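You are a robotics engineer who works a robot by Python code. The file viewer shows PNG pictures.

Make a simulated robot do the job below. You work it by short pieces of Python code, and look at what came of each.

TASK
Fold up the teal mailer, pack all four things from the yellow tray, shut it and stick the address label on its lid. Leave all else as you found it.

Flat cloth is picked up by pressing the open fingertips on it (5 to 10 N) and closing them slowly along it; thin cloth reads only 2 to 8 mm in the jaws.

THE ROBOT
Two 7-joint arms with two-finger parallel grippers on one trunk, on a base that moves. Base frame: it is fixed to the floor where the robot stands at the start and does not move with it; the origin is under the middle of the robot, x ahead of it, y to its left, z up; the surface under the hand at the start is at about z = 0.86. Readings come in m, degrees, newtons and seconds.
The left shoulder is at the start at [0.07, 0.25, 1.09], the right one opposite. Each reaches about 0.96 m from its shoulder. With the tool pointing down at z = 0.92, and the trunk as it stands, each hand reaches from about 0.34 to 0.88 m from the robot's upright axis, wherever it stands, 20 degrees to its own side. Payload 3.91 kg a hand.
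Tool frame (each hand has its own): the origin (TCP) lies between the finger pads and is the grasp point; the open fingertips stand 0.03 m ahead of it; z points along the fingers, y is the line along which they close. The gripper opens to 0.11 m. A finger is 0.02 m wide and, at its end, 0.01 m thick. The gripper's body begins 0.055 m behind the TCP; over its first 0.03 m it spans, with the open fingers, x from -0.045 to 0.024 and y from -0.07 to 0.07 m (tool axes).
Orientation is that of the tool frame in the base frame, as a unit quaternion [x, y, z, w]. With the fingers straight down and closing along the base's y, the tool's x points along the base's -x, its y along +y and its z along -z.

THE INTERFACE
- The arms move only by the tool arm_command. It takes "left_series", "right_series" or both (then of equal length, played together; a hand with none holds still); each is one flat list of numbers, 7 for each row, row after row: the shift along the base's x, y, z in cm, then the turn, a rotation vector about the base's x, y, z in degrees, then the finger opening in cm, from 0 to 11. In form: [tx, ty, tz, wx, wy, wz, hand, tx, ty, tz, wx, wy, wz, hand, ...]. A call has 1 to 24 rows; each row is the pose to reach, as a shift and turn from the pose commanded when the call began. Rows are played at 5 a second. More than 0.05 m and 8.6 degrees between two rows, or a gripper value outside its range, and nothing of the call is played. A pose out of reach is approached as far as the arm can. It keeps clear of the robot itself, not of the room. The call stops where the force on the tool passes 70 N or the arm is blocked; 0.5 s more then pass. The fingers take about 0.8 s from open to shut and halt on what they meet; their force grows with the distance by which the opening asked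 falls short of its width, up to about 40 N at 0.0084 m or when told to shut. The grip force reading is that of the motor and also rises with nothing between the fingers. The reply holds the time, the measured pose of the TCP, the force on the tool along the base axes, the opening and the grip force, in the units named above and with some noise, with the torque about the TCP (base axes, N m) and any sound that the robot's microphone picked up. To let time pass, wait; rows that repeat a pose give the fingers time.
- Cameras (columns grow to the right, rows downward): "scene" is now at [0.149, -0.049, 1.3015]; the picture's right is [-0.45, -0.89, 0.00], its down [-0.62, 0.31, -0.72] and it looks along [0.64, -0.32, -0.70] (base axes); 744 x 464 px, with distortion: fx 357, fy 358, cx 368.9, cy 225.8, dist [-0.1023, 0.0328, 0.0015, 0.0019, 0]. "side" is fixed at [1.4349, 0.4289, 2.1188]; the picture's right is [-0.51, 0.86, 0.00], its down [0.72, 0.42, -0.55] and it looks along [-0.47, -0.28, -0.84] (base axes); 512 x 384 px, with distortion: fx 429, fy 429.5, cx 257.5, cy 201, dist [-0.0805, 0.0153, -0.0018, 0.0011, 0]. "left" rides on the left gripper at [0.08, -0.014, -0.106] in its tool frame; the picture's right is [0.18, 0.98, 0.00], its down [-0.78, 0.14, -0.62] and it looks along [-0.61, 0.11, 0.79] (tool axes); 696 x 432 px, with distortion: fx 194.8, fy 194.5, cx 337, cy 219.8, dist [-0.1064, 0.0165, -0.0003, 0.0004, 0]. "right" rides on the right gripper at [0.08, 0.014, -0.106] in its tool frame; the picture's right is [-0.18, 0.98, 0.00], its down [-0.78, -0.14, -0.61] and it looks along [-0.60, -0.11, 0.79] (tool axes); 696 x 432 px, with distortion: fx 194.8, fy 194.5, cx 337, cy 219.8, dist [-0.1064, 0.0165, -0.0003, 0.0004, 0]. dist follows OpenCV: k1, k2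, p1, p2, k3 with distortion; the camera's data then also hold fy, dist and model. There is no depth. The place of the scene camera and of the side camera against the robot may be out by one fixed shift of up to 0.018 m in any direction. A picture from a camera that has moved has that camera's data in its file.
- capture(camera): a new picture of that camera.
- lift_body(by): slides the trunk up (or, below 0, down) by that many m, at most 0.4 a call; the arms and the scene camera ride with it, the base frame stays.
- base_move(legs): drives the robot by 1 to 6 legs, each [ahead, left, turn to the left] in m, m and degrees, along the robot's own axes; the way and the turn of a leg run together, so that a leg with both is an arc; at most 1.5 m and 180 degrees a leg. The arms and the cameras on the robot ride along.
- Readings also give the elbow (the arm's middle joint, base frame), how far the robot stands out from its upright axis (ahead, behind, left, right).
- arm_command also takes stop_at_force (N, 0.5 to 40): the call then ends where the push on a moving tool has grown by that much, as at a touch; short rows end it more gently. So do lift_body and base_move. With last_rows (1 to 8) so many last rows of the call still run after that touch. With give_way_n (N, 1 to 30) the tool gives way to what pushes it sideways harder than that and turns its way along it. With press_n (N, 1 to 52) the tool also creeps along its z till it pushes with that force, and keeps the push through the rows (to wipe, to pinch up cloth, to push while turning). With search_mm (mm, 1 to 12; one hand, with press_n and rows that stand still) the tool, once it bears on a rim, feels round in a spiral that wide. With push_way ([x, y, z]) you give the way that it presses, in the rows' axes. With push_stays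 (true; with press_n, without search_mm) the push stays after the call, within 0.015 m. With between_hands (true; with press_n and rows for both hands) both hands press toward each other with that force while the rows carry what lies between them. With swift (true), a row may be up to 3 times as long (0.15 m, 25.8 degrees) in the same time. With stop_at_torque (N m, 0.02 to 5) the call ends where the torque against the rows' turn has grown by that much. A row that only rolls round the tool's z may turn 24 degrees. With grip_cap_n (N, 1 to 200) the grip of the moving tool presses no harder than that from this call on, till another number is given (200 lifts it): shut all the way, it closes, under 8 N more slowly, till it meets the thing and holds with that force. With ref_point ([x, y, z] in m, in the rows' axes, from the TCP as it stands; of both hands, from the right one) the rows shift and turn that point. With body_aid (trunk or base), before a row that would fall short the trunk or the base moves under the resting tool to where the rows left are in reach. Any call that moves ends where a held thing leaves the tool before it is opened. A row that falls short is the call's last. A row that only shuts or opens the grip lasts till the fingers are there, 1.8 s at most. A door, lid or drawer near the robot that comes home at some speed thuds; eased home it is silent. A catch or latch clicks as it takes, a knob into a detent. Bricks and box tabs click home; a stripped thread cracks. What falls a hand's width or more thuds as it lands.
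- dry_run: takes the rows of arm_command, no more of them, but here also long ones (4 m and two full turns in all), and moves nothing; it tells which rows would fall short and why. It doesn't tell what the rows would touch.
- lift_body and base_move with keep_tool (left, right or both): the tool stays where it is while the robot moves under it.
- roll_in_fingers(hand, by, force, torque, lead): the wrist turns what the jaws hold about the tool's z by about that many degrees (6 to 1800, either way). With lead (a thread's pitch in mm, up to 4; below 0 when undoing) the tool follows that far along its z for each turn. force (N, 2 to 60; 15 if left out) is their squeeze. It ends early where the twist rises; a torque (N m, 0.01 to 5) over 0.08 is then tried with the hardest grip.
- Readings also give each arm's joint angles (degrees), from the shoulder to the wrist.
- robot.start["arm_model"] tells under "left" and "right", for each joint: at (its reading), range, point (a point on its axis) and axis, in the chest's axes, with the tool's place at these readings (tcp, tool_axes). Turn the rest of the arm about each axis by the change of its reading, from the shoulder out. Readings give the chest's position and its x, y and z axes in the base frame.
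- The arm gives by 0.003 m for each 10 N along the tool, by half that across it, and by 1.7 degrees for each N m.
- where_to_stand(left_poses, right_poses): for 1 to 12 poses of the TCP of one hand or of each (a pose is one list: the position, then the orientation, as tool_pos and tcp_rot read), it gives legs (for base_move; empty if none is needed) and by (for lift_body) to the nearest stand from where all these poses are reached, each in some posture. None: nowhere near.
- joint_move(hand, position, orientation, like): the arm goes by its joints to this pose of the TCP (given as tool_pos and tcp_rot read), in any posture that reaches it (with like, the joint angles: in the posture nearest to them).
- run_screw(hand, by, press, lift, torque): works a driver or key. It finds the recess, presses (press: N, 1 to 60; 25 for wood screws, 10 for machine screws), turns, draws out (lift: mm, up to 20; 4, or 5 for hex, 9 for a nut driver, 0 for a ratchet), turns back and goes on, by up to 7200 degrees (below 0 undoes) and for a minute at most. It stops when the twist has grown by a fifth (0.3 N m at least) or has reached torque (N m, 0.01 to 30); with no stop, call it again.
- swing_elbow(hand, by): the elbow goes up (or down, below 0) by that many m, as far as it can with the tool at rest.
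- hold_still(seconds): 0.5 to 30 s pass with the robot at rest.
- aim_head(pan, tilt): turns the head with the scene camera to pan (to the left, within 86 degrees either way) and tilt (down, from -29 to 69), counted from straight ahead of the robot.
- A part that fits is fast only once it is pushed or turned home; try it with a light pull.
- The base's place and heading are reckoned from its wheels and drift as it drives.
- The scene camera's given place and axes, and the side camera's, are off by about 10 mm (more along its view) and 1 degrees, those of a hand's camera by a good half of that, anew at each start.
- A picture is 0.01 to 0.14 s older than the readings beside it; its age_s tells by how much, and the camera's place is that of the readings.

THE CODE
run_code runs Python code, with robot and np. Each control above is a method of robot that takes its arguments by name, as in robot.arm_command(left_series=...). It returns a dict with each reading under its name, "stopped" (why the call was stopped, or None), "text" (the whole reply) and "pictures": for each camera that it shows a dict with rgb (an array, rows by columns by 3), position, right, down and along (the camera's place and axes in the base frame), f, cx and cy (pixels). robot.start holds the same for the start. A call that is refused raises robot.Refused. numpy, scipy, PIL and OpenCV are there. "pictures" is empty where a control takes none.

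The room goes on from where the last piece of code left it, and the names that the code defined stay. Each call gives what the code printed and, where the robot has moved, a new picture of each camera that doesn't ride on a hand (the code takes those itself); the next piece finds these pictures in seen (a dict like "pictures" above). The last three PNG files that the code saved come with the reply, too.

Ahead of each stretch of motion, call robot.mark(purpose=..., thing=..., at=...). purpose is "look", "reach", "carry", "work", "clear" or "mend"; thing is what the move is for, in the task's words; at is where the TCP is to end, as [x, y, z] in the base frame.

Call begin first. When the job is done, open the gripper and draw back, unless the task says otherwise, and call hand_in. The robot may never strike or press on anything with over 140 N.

Request:
begin()

```text
The code runs in /workdir/runs/start0.
t: 0.0
left_tool_pos: [0.4225, 0.0475, 1.1748]
left_tcp_rot: [0.0, 1.0, 0.001, -0.001]
left_force: [0.4, 0.1, 0.7]
left_wrist_torque: [-0.01, 0.03, -0.01]
left_width: 0.1099
left_gripper_force: 0.0
left_joint angles: [105.7, 21.5, -63.0, 107.7, -63.9, 115.1, -84.3]
left_elbow: [0.4306, 0.377, 1.2024]
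right_tool_pos: [0.4463, -0.3676, 1.1392]
right_tcp_rot: [0.0, 1.0, 0.0, -0.001]
right_force: [-0.4, -0.4, -0.7]
right_wrist_torque: [-0.01, 0.04, -0.04]
right_width: 0.1101
right_gripper_force: 0.0
right_joint angles: [115.6, 67.9, -81.1, 113.1, -66.7, 115.3, -128.7]
right_elbow: [0.2218, -0.6101, 1.1641]
trunk travel left (down, up): [-0.525, 0.415]
robot x, y, heading: [-0.0015, -0.0019, -0.1]
stands out: [0.507, 0.29, 0.455, 0.691]
chest position: [0.0033, -0.0016, 1.0902]
chest axes: [[1.0, 0.0, -0.0034], [0.0, 1.0, 0.0012], [0.0034, -0.0012, 1.0]]
head pan, tilt: [-26.6, 44.1]
at 0 s; pictures: scene, side
```

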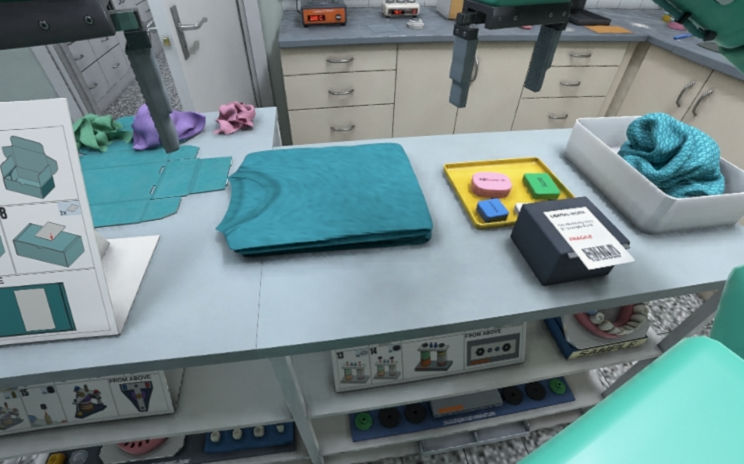

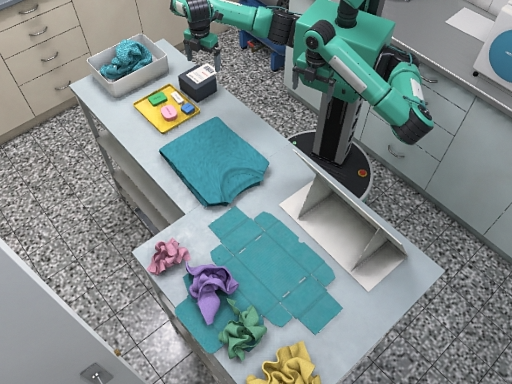

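```python
import cv2, os, json
from PIL import Image
print(robot.start.keys())
print(robot.start['arm_model'])
def save(pic,name,scale=1,crop=None):
    im=pic['rgb']
    if crop: 
        x0,y0,x1,y1=crop; im=im[y0:y1,x0:x1]
    if scale!=1: im=cv2.resize(im,None,fx=scale,fy=scale,interpolation=cv2.INTER_CUBIC)
    Image.fromarray(im).save(name)
P={}
for c in ['scene','side','left','right']:
    r=robot.capture(camera=c)
    P[c]=r['pictures'][c]
    print(c,{k:v for k,v in P[c].items() if k!='rgb'})
save(P['side'],'side.png',3)
save(P['left'],'left.png',2)
save(P['right'],'right.png',2)
```

```text
dict_keys(['stopped', 'text', 't', 'left_tool_pos', 'left_tcp_rot', 'left_force', 'left_wrist_torque', 'left_width', 'left_gripper_force', 'left_joint angles', 'left_elbow', 'right_tool_pos', 'right_tcp_rot', 'right_force', 'right_wrist_torque', 'right_width', 'right_gripper_force', 'right_joint angles', 'right_elbow', 'trunk travel left (down, up)', 'robot x, y, heading', 'stands out', 'chest position', 'chest axes', 'head pan, tilt', 'pictures', 'arm_model'])
{'left': {'at': [105.72, 21.5, -62.96, 107.69, -63.9, 115.12, -84.34], 'range': [[-66.0, 170.0], [-23.0, 147.0], [-147.0, 147.0], [2.0, 144.0], [-164.0, 164.0], [-115.0, 115.0], [-172.0, 172.0]], 'point': [[0.0663, 0.1757, 0.0003], [0.0663, 0.2513, 0.0003], [0.1737, 0.2953, 0.0308], [0.428, 0.3815, 0.1127], [0.4353, 0.2768, 0.1711], [0.4123, 0.0503, 0.2781], [0.4126, 0.0502, 0.2231]], 'axis': [[0.0, -1.0, 0.0012], [-0.2742, 0.0012, 0.9617], [-0.8947, -0.3668, -0.2547], [0.4045, -0.4239, -0.8103], [0.0916, 0.9004, -0.4253], [0.9951, -0.0986, 0.0055], [-0.0054, 0.0015, 1.0]], 'slides': [False, False, False, False, False, False, False], 'tcp': [0.4133, 0.05, 0.0881], 'tool_axes': [[-1.0, -0.0001, -0.0054], [-0.0001, 1.0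, -0.0015], [0.0054, -0.0015, -1.0]]}, 'right': {'at': [115.59, 67.89, -81.12, 113.12, -66.71, 115.25, -128.73], 'range': [[-66.0, 170.0], [-23.0, 147.0], [-147.0, 147.0], [2.0, 144.0], [-164.0, 164.0], [-115.0, 115.0], [-172.0, 172.0]], 'point': [[0.0663, -0.1731, 0.0008], [0.0663, -0.2487, 0.0009], [0.107, -0.3598, 0.0206], [0.217, -0.6117, 0.0775], [0.2959, -0.5422, 0.1356], [0.4376, -0.3645, 0.2435], [0.4379, -0.3646, 0.1885]], 'axis': [[0.0, -1.0, 0.0012], [0.435, -0.0011, -0.9004], [0.339, -0.9262, 0.1649], [-0.5585, -0.0571, 0.8275], [0.5631, 0.7064, 0.4289], [-0.7802, 0.6255, -0.0057], [0.0059, -0.0016, -1.0]], 'slides': [False, False, False, False, False, False, False], 'tcp': [0.4387, -0.3648, 0.0535], 'tool_axes': [[-1.0, -0.0003, -0.0059], [-0.0003, 1.0, -0.0016], [0.0059, -0.0016, -1.0]]}}
scene {'position': array([ 0.149 , -0.049 ,  1.3015]), 'right': array([-4.479e-01, -8.941e-01,  4.000e-04]), 'down': array([-0.6243,  0.3124, -0.716 ]), 'along': array([ 0.64  , -0.321 , -0.6981]), 'f': 357.0, 'cx': 368.9, 'cy': 225.8, 'fy': 358.0, 'dist': array([-0.1023,  0.0328,  0.0015,  0.0019,  0.    ]), 'model': 'radial', 'age_s': 0.042}
side {'position': array([1.4349, 0.4289, 2.1188]), 'right': array([-0.509 ,  0.8608,  0.    ]), 'down': array([ 0.7188,  0.425 , -0.5502]), 'along': array([-0.4736, -0.28  , -0.8351]), 'f': 429.0, 'cx': 257.5, 'cy': 201.0, 'fy': 429.5, 'dist': array([-0.0805,  0.0153, -0.0018,  0.0011,  0.    ]), 'model': 'radial', 'age_s': 0.058}
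left {'position': array([0.3405, 0.0333, 1.2823]), 'right': array([-1.796e-01,  9.838e-01,  4.000e-04]), 'down': array([0.776 , 0.1414, 0.6147]), 'along': array([ 0.6046,  0.1107, -0.7888]), 'f': 194.8, 'cx': 337.0, 'cy': 219.8, 'fy': 194.5, 'dist': array([-0.1064,  0.0165, -0.0003,  0.0004,  0.    ]), 'model': 'radial', 'age_s': 0.052}
right {'position': array([ 0.3665, -0.3545,  1.246 ]), 'right': array([1.787e-01, 9.839e-01, 9.000e-04]), 'down': array([ 0.7761, -0.1415,  0.6146]), 'along': array([ 0.6048, -0.1091, -0.7888]), 'f': 194.8, 'cx': 337.0, 'cy': 219.8, 'fy': 194.5, 'dist': array([-0.1064,  0.0165, -0.0003,  0.0004,  0.    ]), 'model': 'radial', 'age_s': 0.023}
at 0 s; pictures: side.png, left.png, right.png
```

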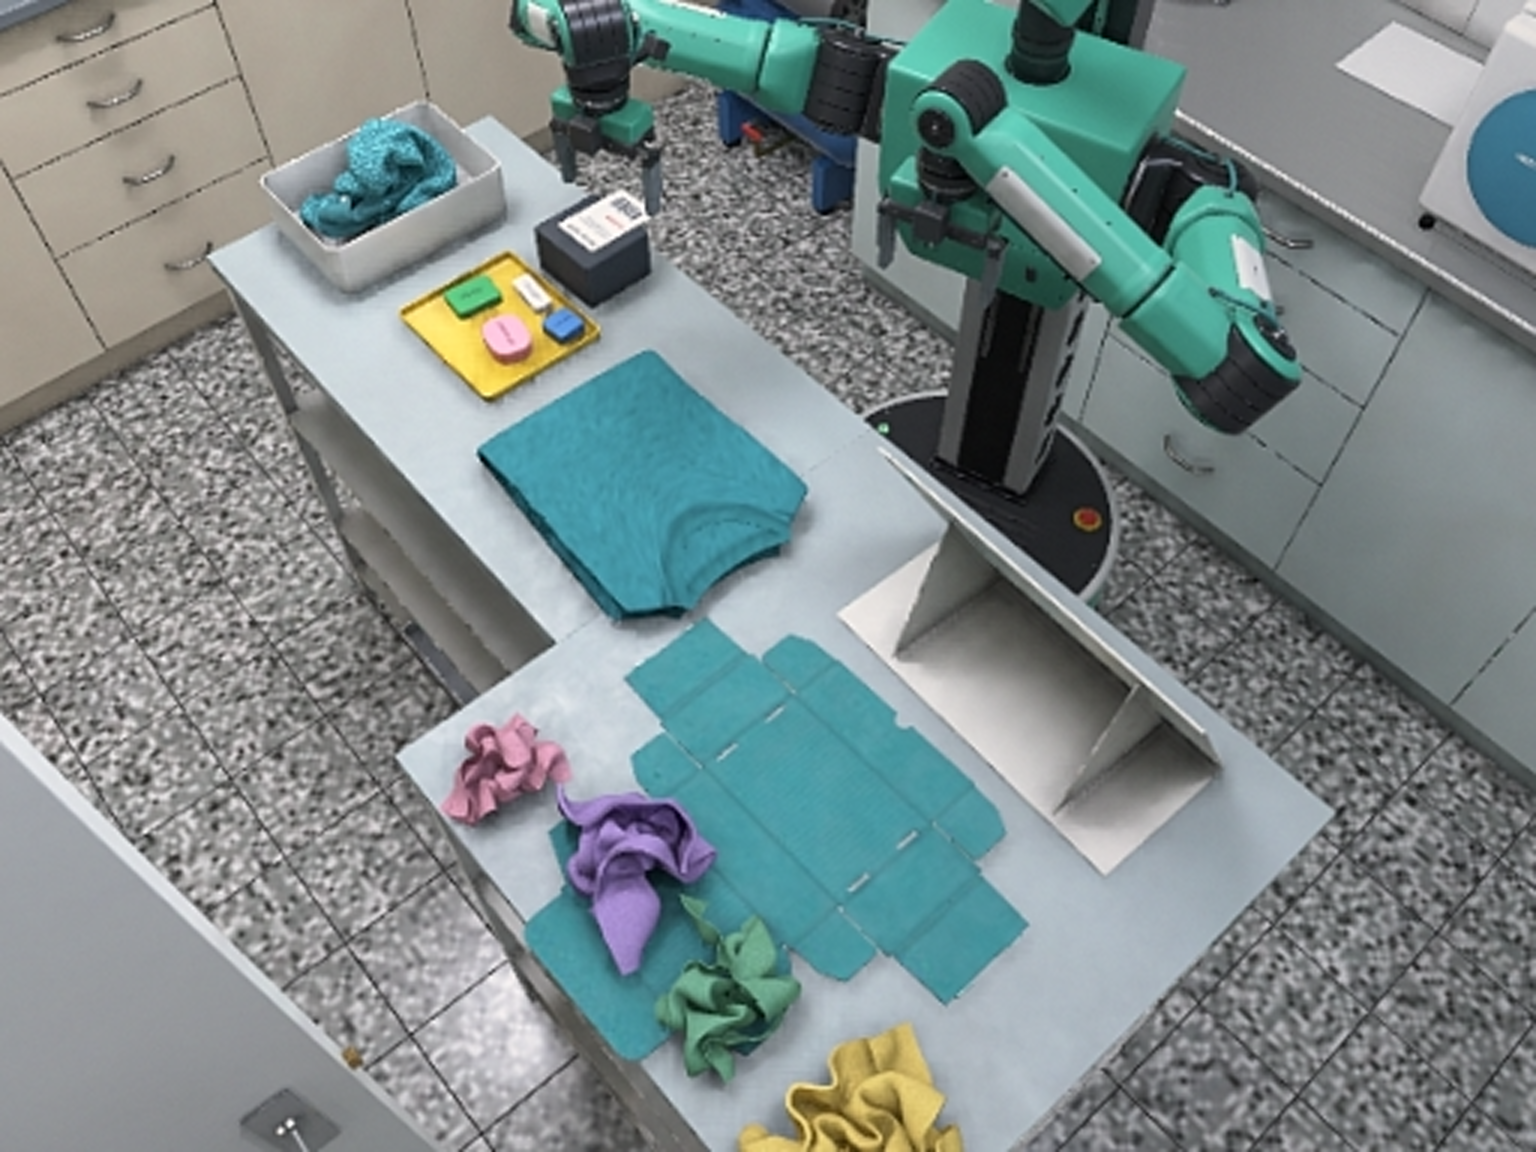

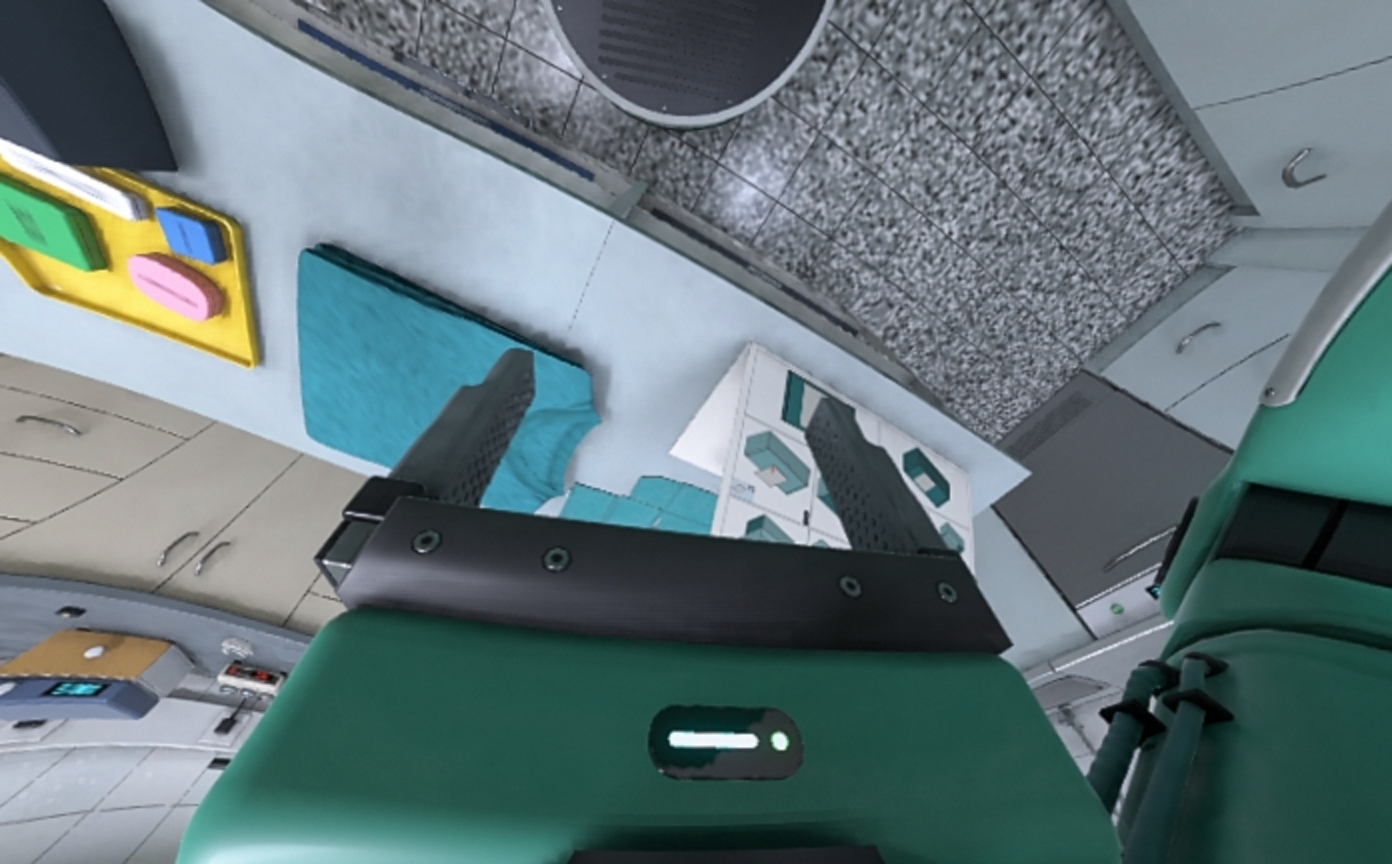

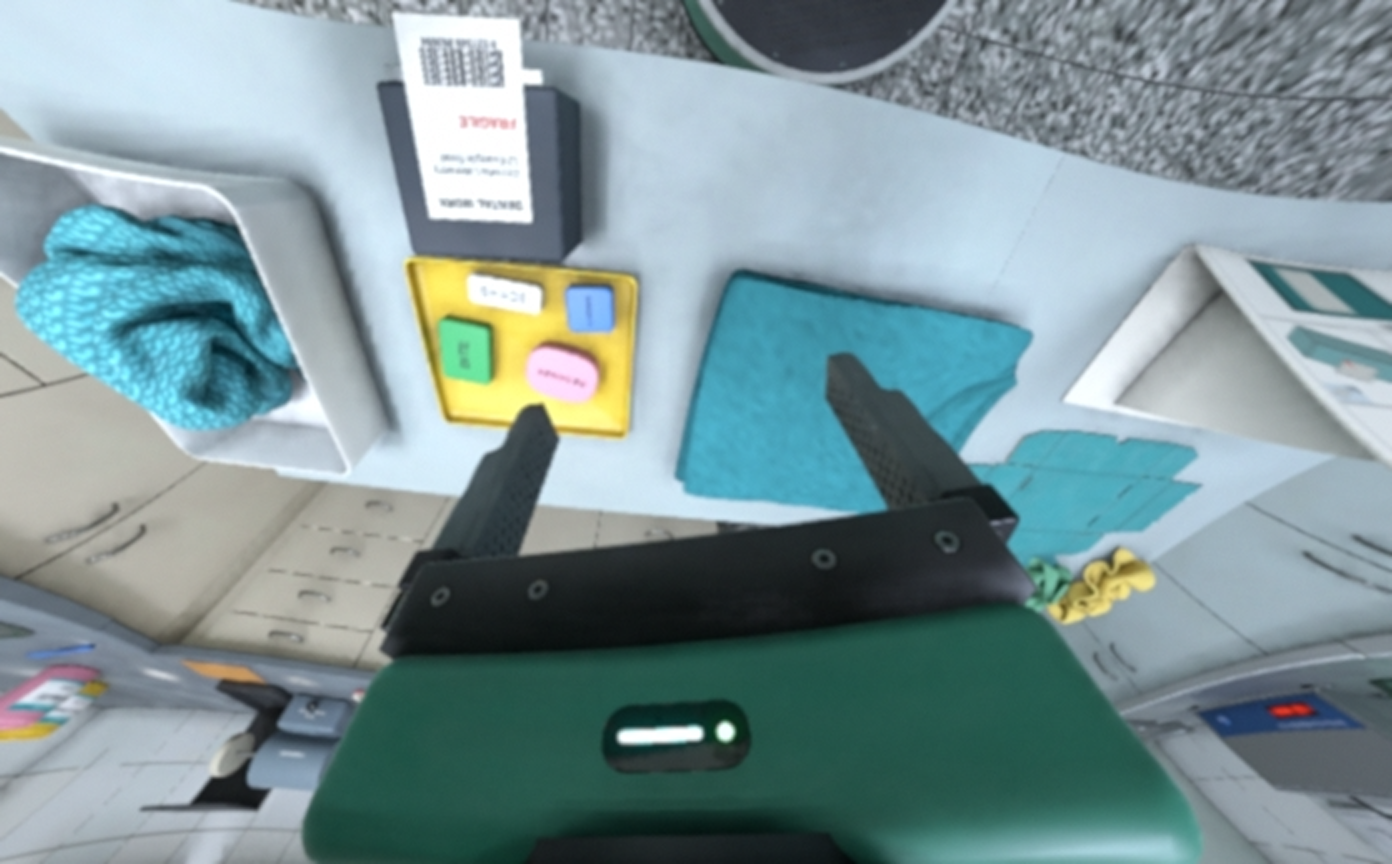

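```python
from scipy.spatial.transform import Rotation as Rot
def K(p): return np.array([[p['f'],0,p['cx']],[0,p.get('fy',p['f']),p['cy']],[0,0,1.]])
def Rc(p):
    M=np.array([p['right'],p['down'],p['along']],float)
    U,_,Vt=np.linalg.svd(M); return U@Vt
def ray(p,u,v):
    pts=np.array([[[u,v]]],float)
    n=cv2.undistortPointsIter(pts,K(p),np.array(p['dist'],float),None,None,(cv2.TERM_CRITERIA_COUNT|cv2.TERM_CRITERIA_EPS,100,1e-9))[0,0]
    d=Rc(p).T@np.array([n[0],n[1],1.]); return d/np.linalg.norm(d)
def hit(p,u,v,z=0.86):
    d=ray(p,u,v); o=np.array(p['position']); return o+d*(z-o[2])/d[2]
def proj(p,X):
    X=np.atleast_2d(np.array(X,float))
    c=(X-np.array(p['position']))@Rc(p).T
    uv,_=cv2.projectPoints(c,np.zeros(3),np.zeros(3),K(p),np.array(p['dist'],float))
    return uv[:,0,:]
def tri(obs):
    A=np.zeros((3,3));b=np.zeros(3)
    for p,u,v in obs:
        d=ray(p,u,v);M=np.eye(3)-np.outer(d,d);A+=M;b+=M@np.array(p['position'])
    X=np.linalg.solve(A,b)
    return X,[float(np.linalg.norm(np.cross(ray(p,u,v),X-np.array(p['position'])))) for p,u,v in obs]
np.set_printoptions(precision=4,suppress=True)
s=P['side']
for n,(u,v) in dict(boardTopR=(880,450),boardTopL=(1215,750),footR=(838,612),footL=(1107,873),footnearL=(1222,770),b1=(790,697),b2=(935,822),b3=(840,908),b4=(700,768),tblc=(1335,812),tblc2=(398,757),tblc3=(210,260),tblc4=(490,117)).items():
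    print(n,hit(s,u/3-1/3,v/3-1/3))
robot.mark(purpose='look',thing='instruction board and teal mailer',at=[0.4225,0.0475,1.1748])
r=robot.aim_head(pan=35,tilt=38)
print(r['text'])
r=robot.capture(camera='scene'); P['scene1']=r['pictures']['scene']
save(P['scene1'],'scene.png',2)
```

```text
boardTopR [0.4502 0.0041 0.86  ]
boardTopL [0.6396 0.5227 0.86  ]
footR [0.6923 0.0772 0.86  ]
footL [0.8326 0.4747 0.86  ]
footnearL [0.6589 0.5379 0.86  ]
b1 [0.8187 0.086  0.86  ]
b2 [0.8716 0.2942 0.86  ]
b3 [1.0055 0.2536 0.86  ]
b4 [0.9444 0.0464 0.86  ]
tblc [0.6448 0.6624 0.86  ]
tblc2 [ 1.1032 -0.2452  0.86  ]
tblc3 [ 0.624  -1.0055  0.86  ]
tblc4 [ 0.1543 -0.8523  0.86  ]
t: 1.7
left_tool_pos: [0.4227, 0.0474, 1.1743]
left_tcp_rot: [0.0, 1.0, 0.001, -0.001]
left_force: [0.4, -0.1, -0.2]
left_wrist_torque: [0.01, 0.01, -0.01]
left_width: 0.1099
left_gripper_force: 0.2
left_joint angles: [105.7, 21.5, -63.0, 107.7, -63.9, 115.1, -84.3]
left_elbow: [0.4306, 0.377, 1.2024]
right_tool_pos: [0.4466, -0.3678, 1.139]
right_tcp_rot: [0.0, 1.0, 0.001, -0.002]
right_force: [-0.2, -0.4, 0.0]
right_wrist_torque: [0.05, 0.0, 0.01]
right_width: 0.1101
right_gripper_force: 0.1
right_joint angles: [115.5, 67.9, -81.1, 113.1, -66.7, 115.2, -128.8]
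right_elbow: [0.2218, -0.6101, 1.1641]
trunk travel left (down, up): [-0.525, 0.415]
robot x, y, heading: [-0.0015, -0.0019, -0.1]
stands out: [0.508, 0.29, 0.455, 0.691]
chest position: [0.0033, -0.0016, 1.0902]
chest axes: [[1.0, 0.0, -0.0034], [0.0, 1.0, 0.0012], [0.0034, -0.0012, 1.0]]
head pan, tilt: [35.0, 38.1]
at 2 s; pictures: scene, side, scene.png
```

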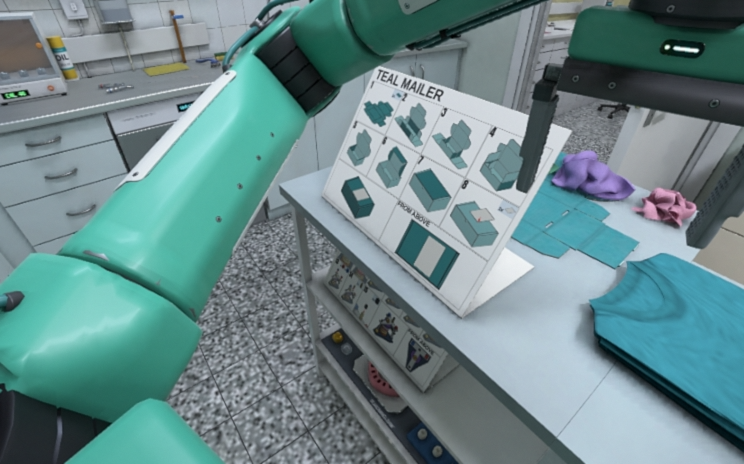

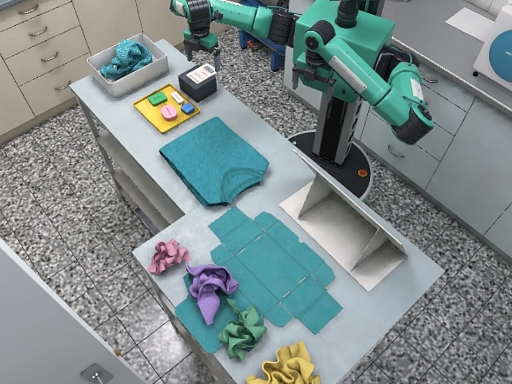

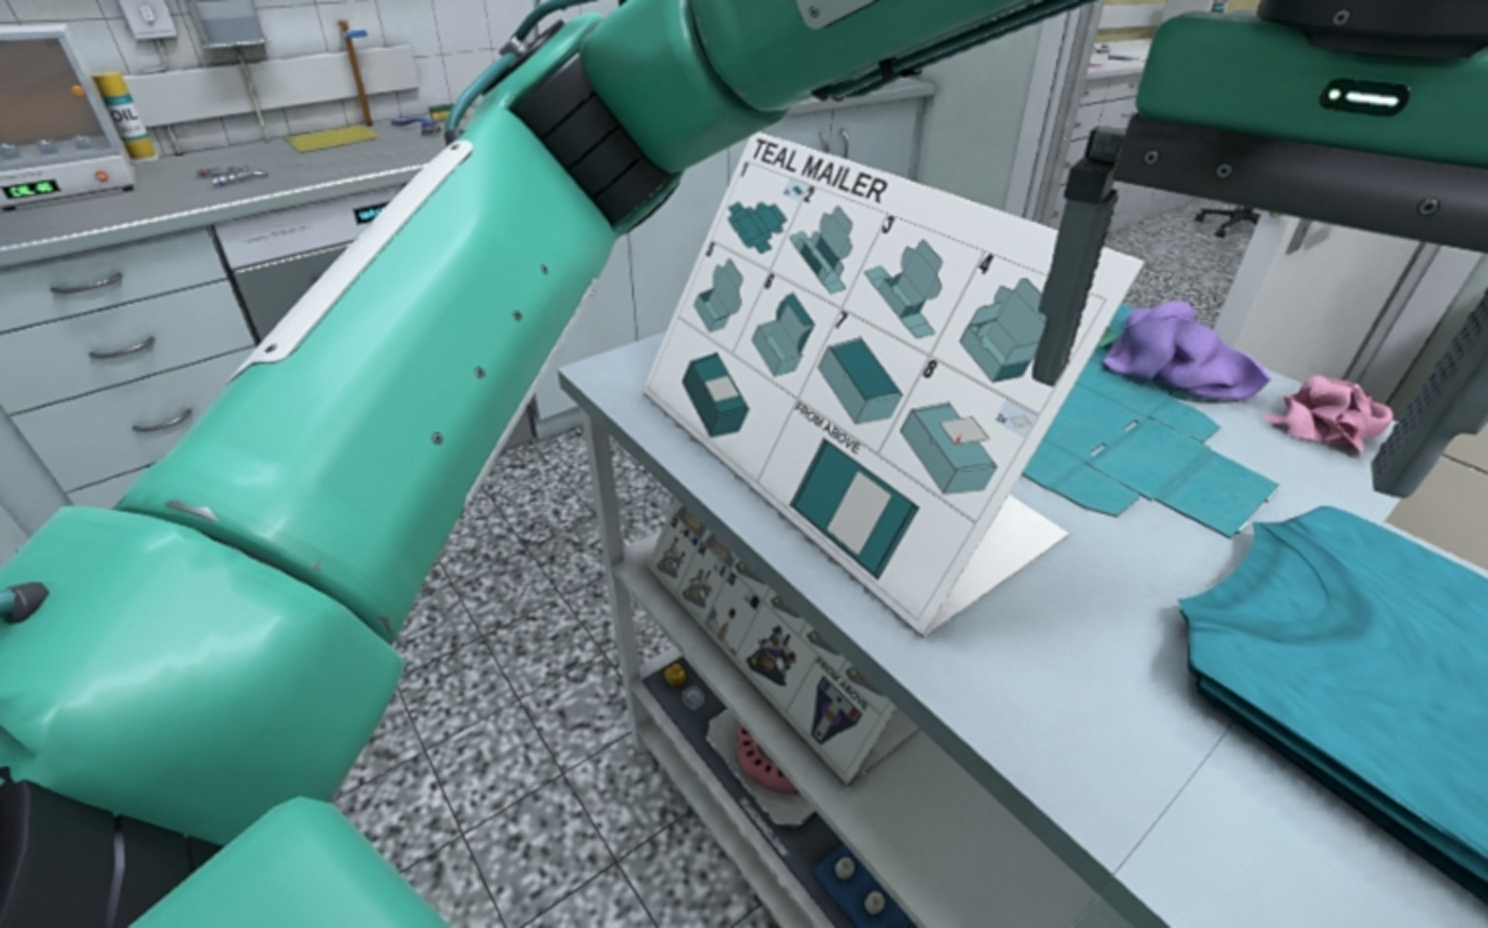

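```python
def cap(c,n=1):
    ps=[robot.capture(camera=c)['pictures'][c] for _ in range(n)]
    p=dict(ps[-1]); p['rgb']=np.mean([q['rgb'].astype(float) for q in ps],0).round().astype(np.uint8)
    p['position']=np.mean([q['position'] for q in ps],0)
    return p
def plane_view(p,o,ex,ey,w,h,res):
    # o: top-left point; ex, ey unit vectors for columns and rows
    W,H=int(w/res),int(h/res)
    uu,vv=np.meshgrid(np.arange(W)*res,np.arange(H)*res)
    X=np.array(o)+uu[...,None]*np.array(ex)+vv[...,None]*np.array(ey)
    c=(X.reshape(-1,3)-np.array(p['position']))@Rc(p).T
    x=c[:,0]/c[:,2];y=c[:,1]/c[:,2];k1,k2,p1,p2,k3=p['dist'];r2=x*x+y*y
    f=1+k1*r2+k2*r2*r2
    xd=x*f+2*p1*x*y+p2*(r2+2*x*x);yd=y*f+p1*(r2+2*y*y)+2*p2*x*y
    u=xd*p['f']+p['cx'];v=yd*p.get('fy',p['f'])+p['cy']
    u[c[:,2]<=0]=-10
    return cv2.remap(p['rgb'],u.reshape(H,W).astype(np.float32),v.reshape(H,W).astype(np.float32),cv2.INTER_CUBIC)
sc=cap('scene',8); sd=cap('side',8); P['sc1']=sc;P['sd0']=sd
save(sc,'a.png',5,crop=(315,60,580,325))
# board corners
BL=hit(sc,645/2,392/2);BR=hit(sc,925/2,635/2);print(BL,BR)
print(tri([(sc,1141/2,262/2),(sd,880/3,450/3)]))
print(tri([(sc,755/2,133/2),(sd,1215/3,750/3)]))
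print(tri([(sc,1067/2,535/2),(sd,838/3,612/3)]))
print(tri([(sc,560/2,369/2),(sd,1335/3,812/3)]))
im=plane_view(sd,[1.4,0.8,0.86],[0,-1,0],[-1,0,0],1.8,1.3,0.00125)
Image.fromarray(im).save('top.png')
```

```text
[0.6469 0.546  0.86  ] [0.5117 0.1423 0.86  ]
(array([0.6601, 0.0957, 1.1275]), [0.00019290727688829417, 0.0001929072768882563])
(array([0.8046, 0.5038, 1.1197]), [0.0007038108033240523, 0.0007038108033241335])
(array([0.6914, 0.0788, 0.8574]), [0.0006088142614812623, 0.0006088142614812955])
(array([0.6357, 0.6698, 0.8514]), [0.0053686345833767616, 0.005368634583376917])
at 2 s; pictures: a.png, top.png
```

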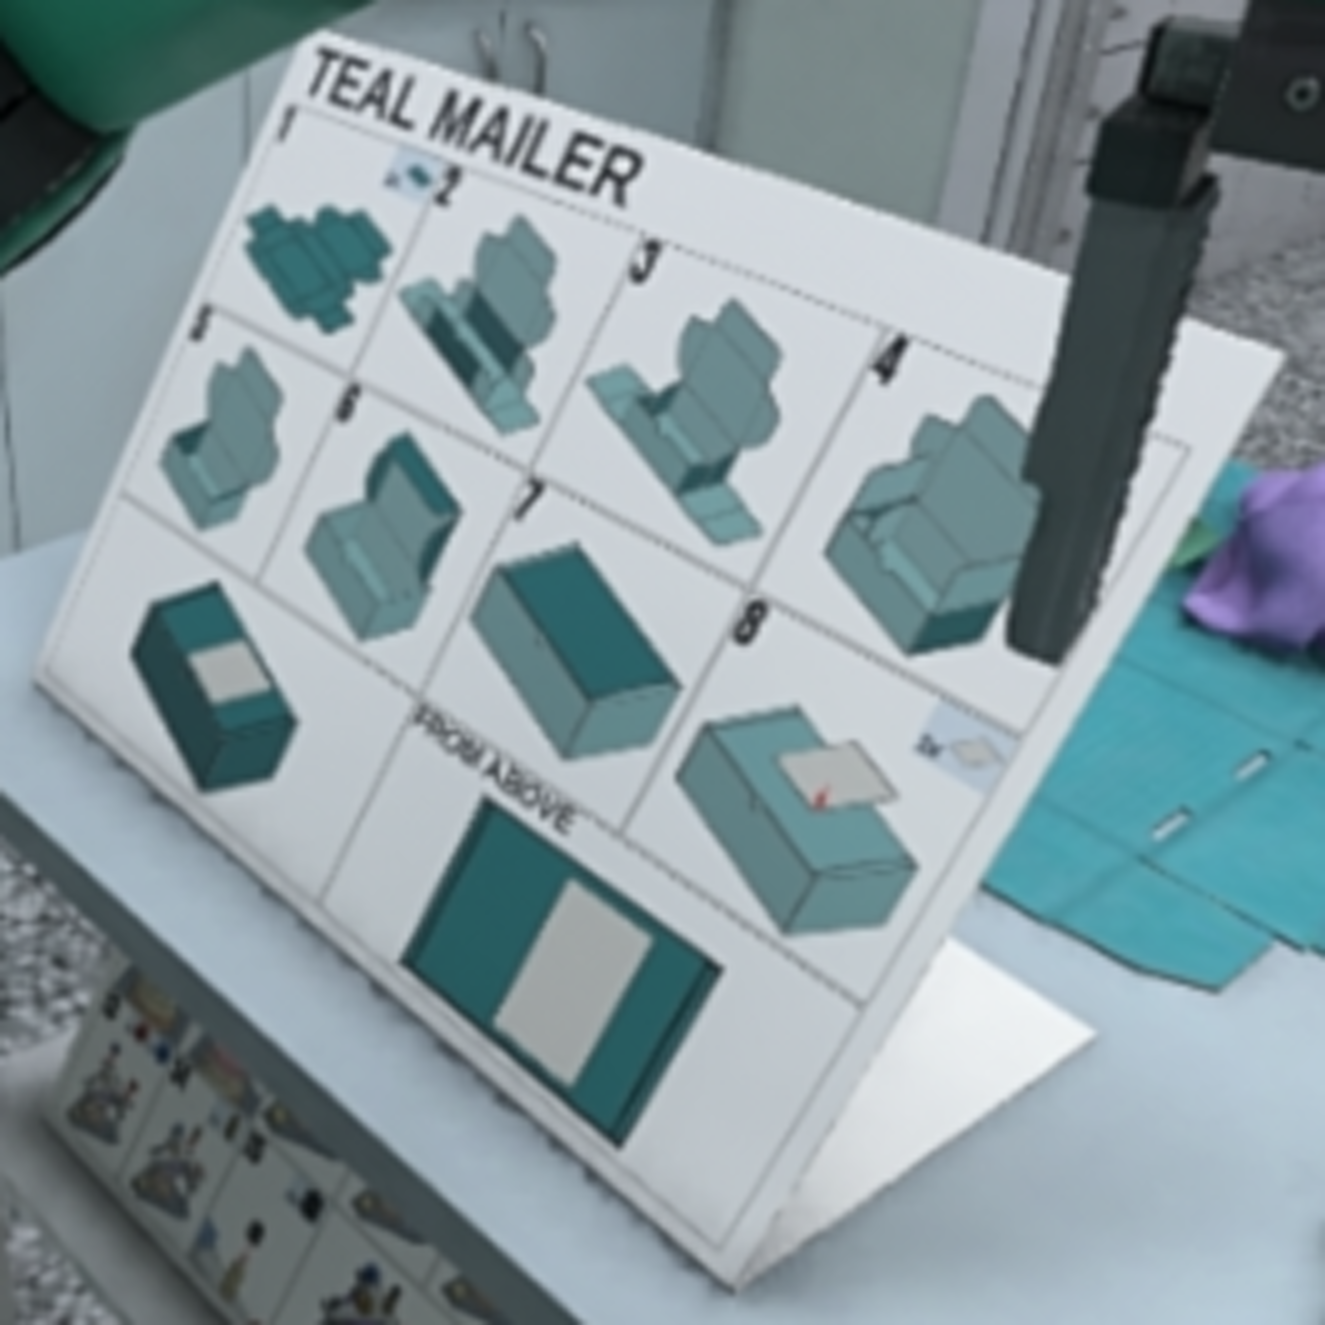

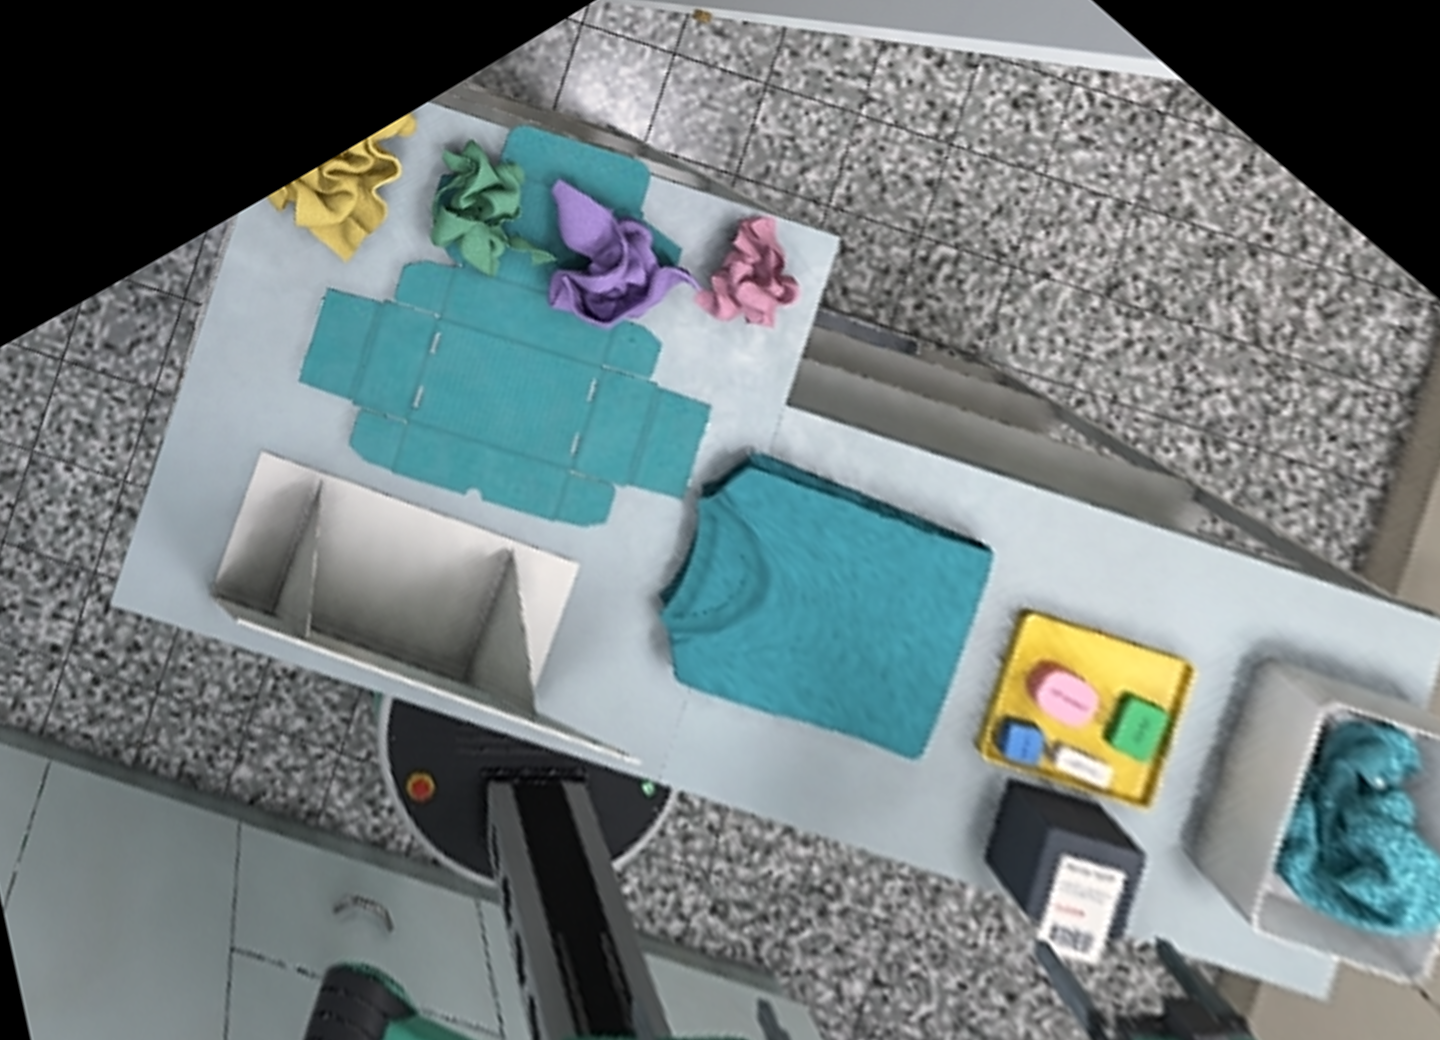

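```python
th=np.radians(-18.0)
TN=np.array([np.cos(th),np.sin(th),0]);TL=np.array([-np.sin(th),np.cos(th),0])
def nl(X): X=np.array(X); return np.array([X@TN,X@TL,X[2]])
def floorview(p):
    im=plane_view(p,TN*2.6+TL*2.4,-TL,-TN,4.0,3.6,0.004)
    for n in np.arange(-1,2.6,0.5):
        y=int((2.6-n)/0.004); cv2.line(im,(0,y),(999,y),(255,0,0),1); cv2.putText(im,'n=%.1f'%n,(2,y-2),0,0.5,(255,255,0),1)
    for l in np.arange(-1.5,2.4,0.5):
        x=int((2.4-l)/0.004); cv2.line(im,(x,0),(x,899),(255,0,0),1); cv2.putText(im,'l=%.1f'%l,(x+2,14),0,0.5,(255,255,0),1)
    return im
Image.fromarray(np.hstack([floorview(sd),floorview(sc)])).save('a.png')
Image.fromarray(floorview(P['scene'])).save('b.png')
im=plane_view(sd,TN*1.2+TL*0.85+[0,0,0.86],-TL,-TN,0.85,0.82,0.0007)
Image.fromarray(im).save('c.png')
print(nl(tri([(P['scene'],183,25),(sd,95,375)])[0]),tri([(P['scene'],183,25),(sd,95,375)])[1])
```

```text
[1.4043 0.4083 1.0116] [0.017382536091898156, 0.017382536091898167]
at 2 s; pictures: a.png, b.png, c.png
```

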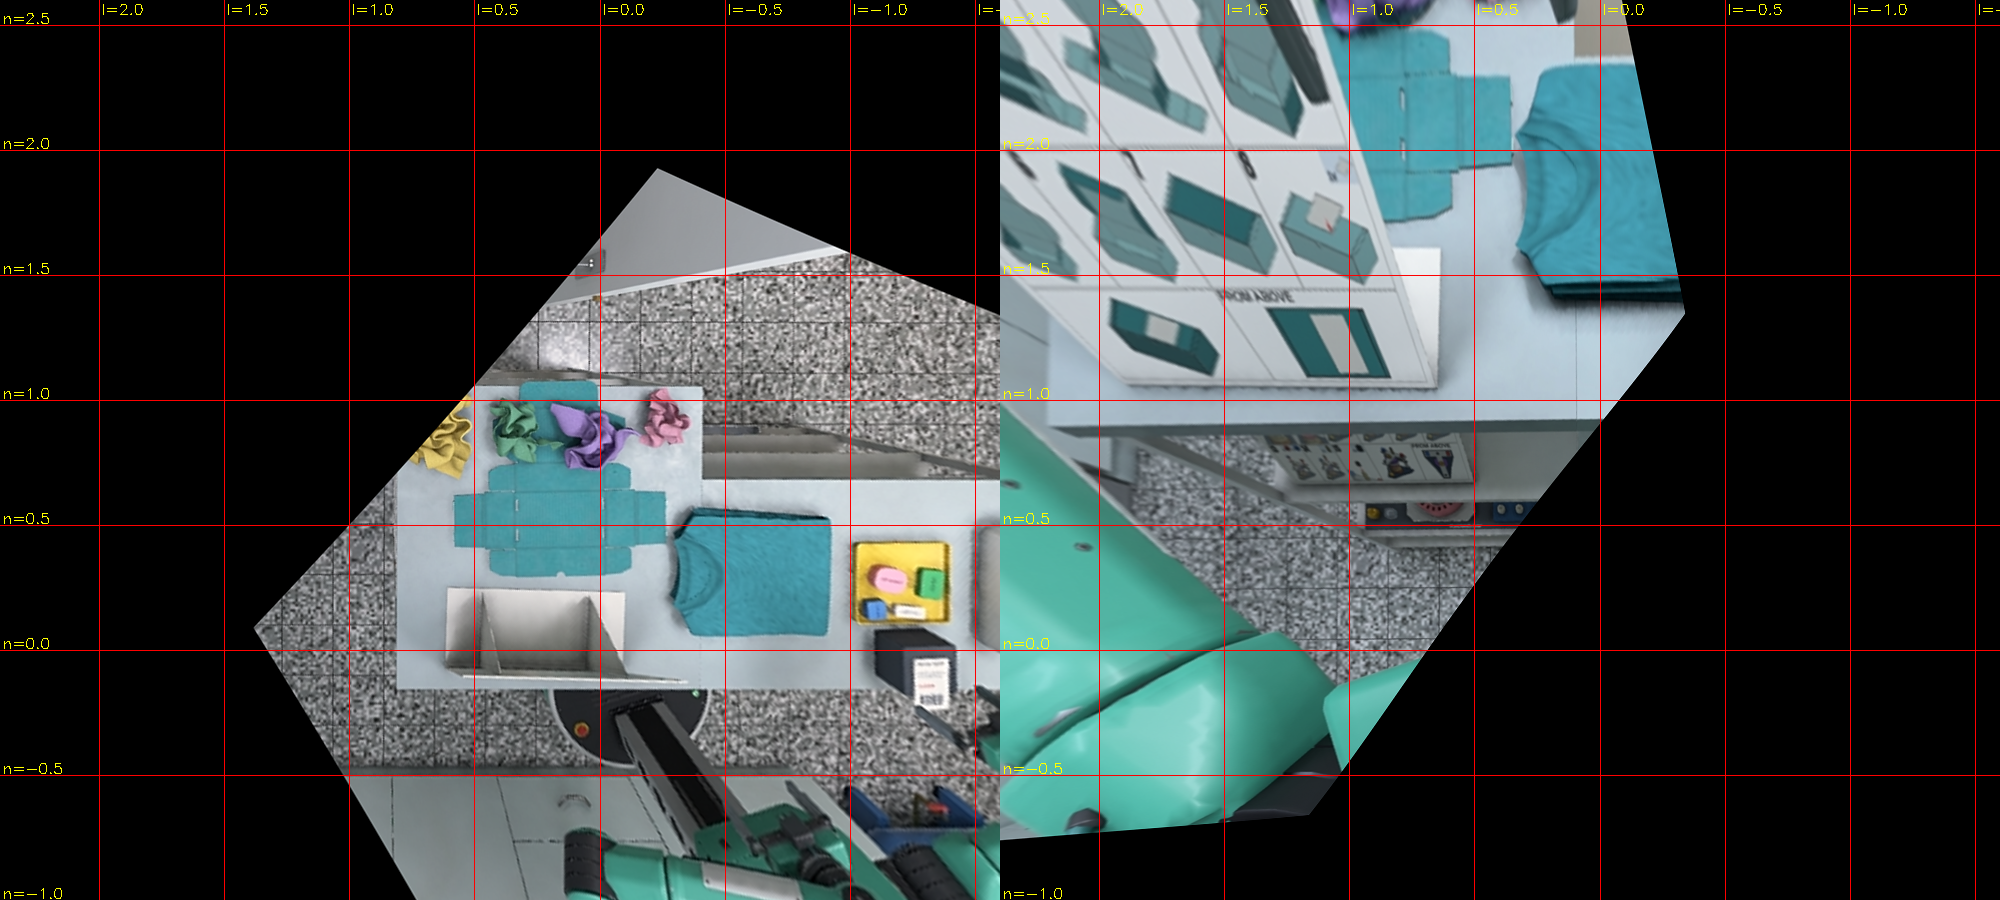

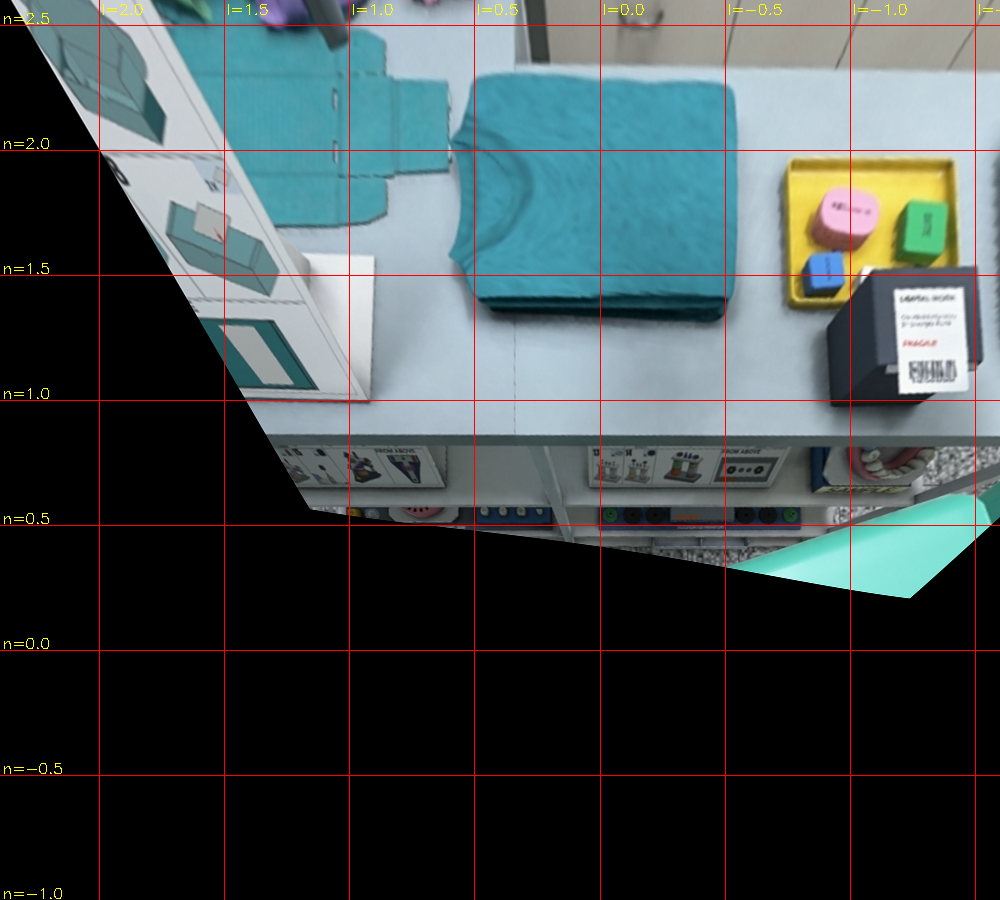

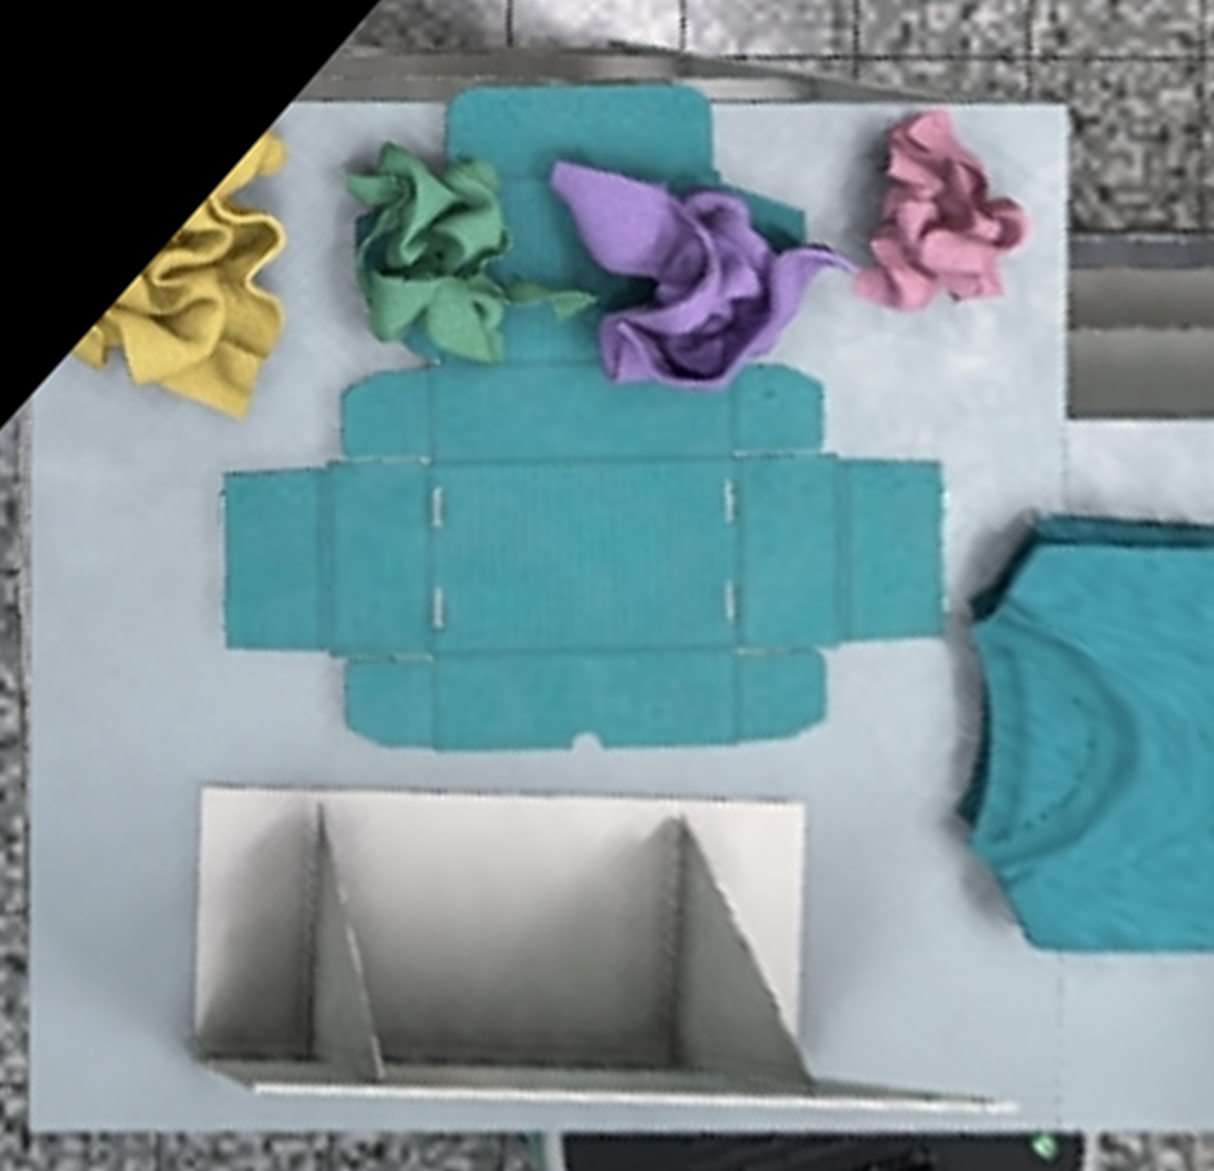

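```python
def base_pose(r):
    x,y,h=r['robot x, y, heading']; return np.array([x,y,h])
def twist(p0,p1):
    # body twist (ahead,left,turn) that takes pose p0 (x,y,deg) to p1
    a=np.radians(p0[2]); d=np.array(p1[:2])-np.array(p0[:2])
    d=np.array([np.cos(a)*d[0]+np.sin(a)*d[1],-np.sin(a)*d[0]+np.cos(a)*d[1]])
    t=np.radians(p1[2]-p0[2])
    if abs(t)<1e-4: return [float(d[0]),float(d[1]),0.0]
    V=np.array([[np.sin(t),-(1-np.cos(t))],[1-np.cos(t),np.sin(t)]])/t
    v=np.linalg.solve(V,d); return [float(v[0]),float(v[1]),float(np.degrees(t))]
def tp(n,l,h): X=TN*n+TL*l; return [X[0],X[1],h-18.0]
way=[[-0.0015,-0.0019,-0.1],tp(0.0,0.35,0),tp(0.0,0.83,0),tp(0.41,1.24,-90)]
legs=[twist(way[i],way[i+1]) for i in range(len(way)-1)]
print(legs)
X=TN*0.8+TL*0.75
robot.mark(purpose='reach',thing='teal mailer',at=[float(X[0]),float(X[1]),1.35])
r=robot.lift_body(by=0.22); print(r['stopped'])
r=robot.base_move(legs=legs); print(r['text']); print(way[-1])
r=robot.aim_head(pan=10,tilt=42)
sc=cap('scene',4); save(sc,'scene.png',2); P['sc2']=sc
```

```text
[[0.05585972550766751, 0.3492695267319792, -17.9], [-2.7755575615628914e-17, 0.48, 0.0], [1.2422968932115399e-16, 0.6440264939859076, -90.0]]
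None
t: 13.5
left_tool_pos: [0.6851, 0.6426, 1.3936]
left_tcp_rot: [0.803, 0.596, 0.001, 0.0]
left_force: [-1.4, 0.9, 0.4]
left_wrist_torque: [-0.02, -0.01, -0.01]
left_width: 0.1099
left_gripper_force: 0.1
left_joint angles: [105.9, 21.4, -63.0, 107.5, -63.7, 115.2, -84.3]
left_elbow: [1.0003, 0.5385, 1.4216]
right_tool_pos: [0.2806, 0.7388, 1.3586]
right_tcp_rot: [0.803, 0.596, 0.001, 0.001]
right_force: [0.6, -0.1, 0.2]
right_wrist_torque: [0.0, 0.01, -0.03]
right_width: 0.1101
right_gripper_force: 0.0
right_joint angles: [116.0, 67.9, -81.5, 113.0, -66.5, 115.3, -128.8]
right_elbow: [0.1123, 1.0272, 1.3846]
trunk travel left (down, up): [-0.744, 0.196]
robot x, y, heading: [0.7649, 1.0586, -106.9]
stands out: [0.508, 0.29, 0.455, 0.69]
chest position: [0.759, 1.056, 1.3092]
chest axes: [[-0.2891, -0.9573, -0.0034], [0.9573, -0.2892, 0.0008], [-0.0017, -0.003, 1.0]]
head pan, tilt: [35.0, 38.1]
cut short: leg 3
[np.float64(0.7731142447059477), np.float64(1.052613112512262), -108.0]
at 15 s; pictures: scene, side, scene.png
```

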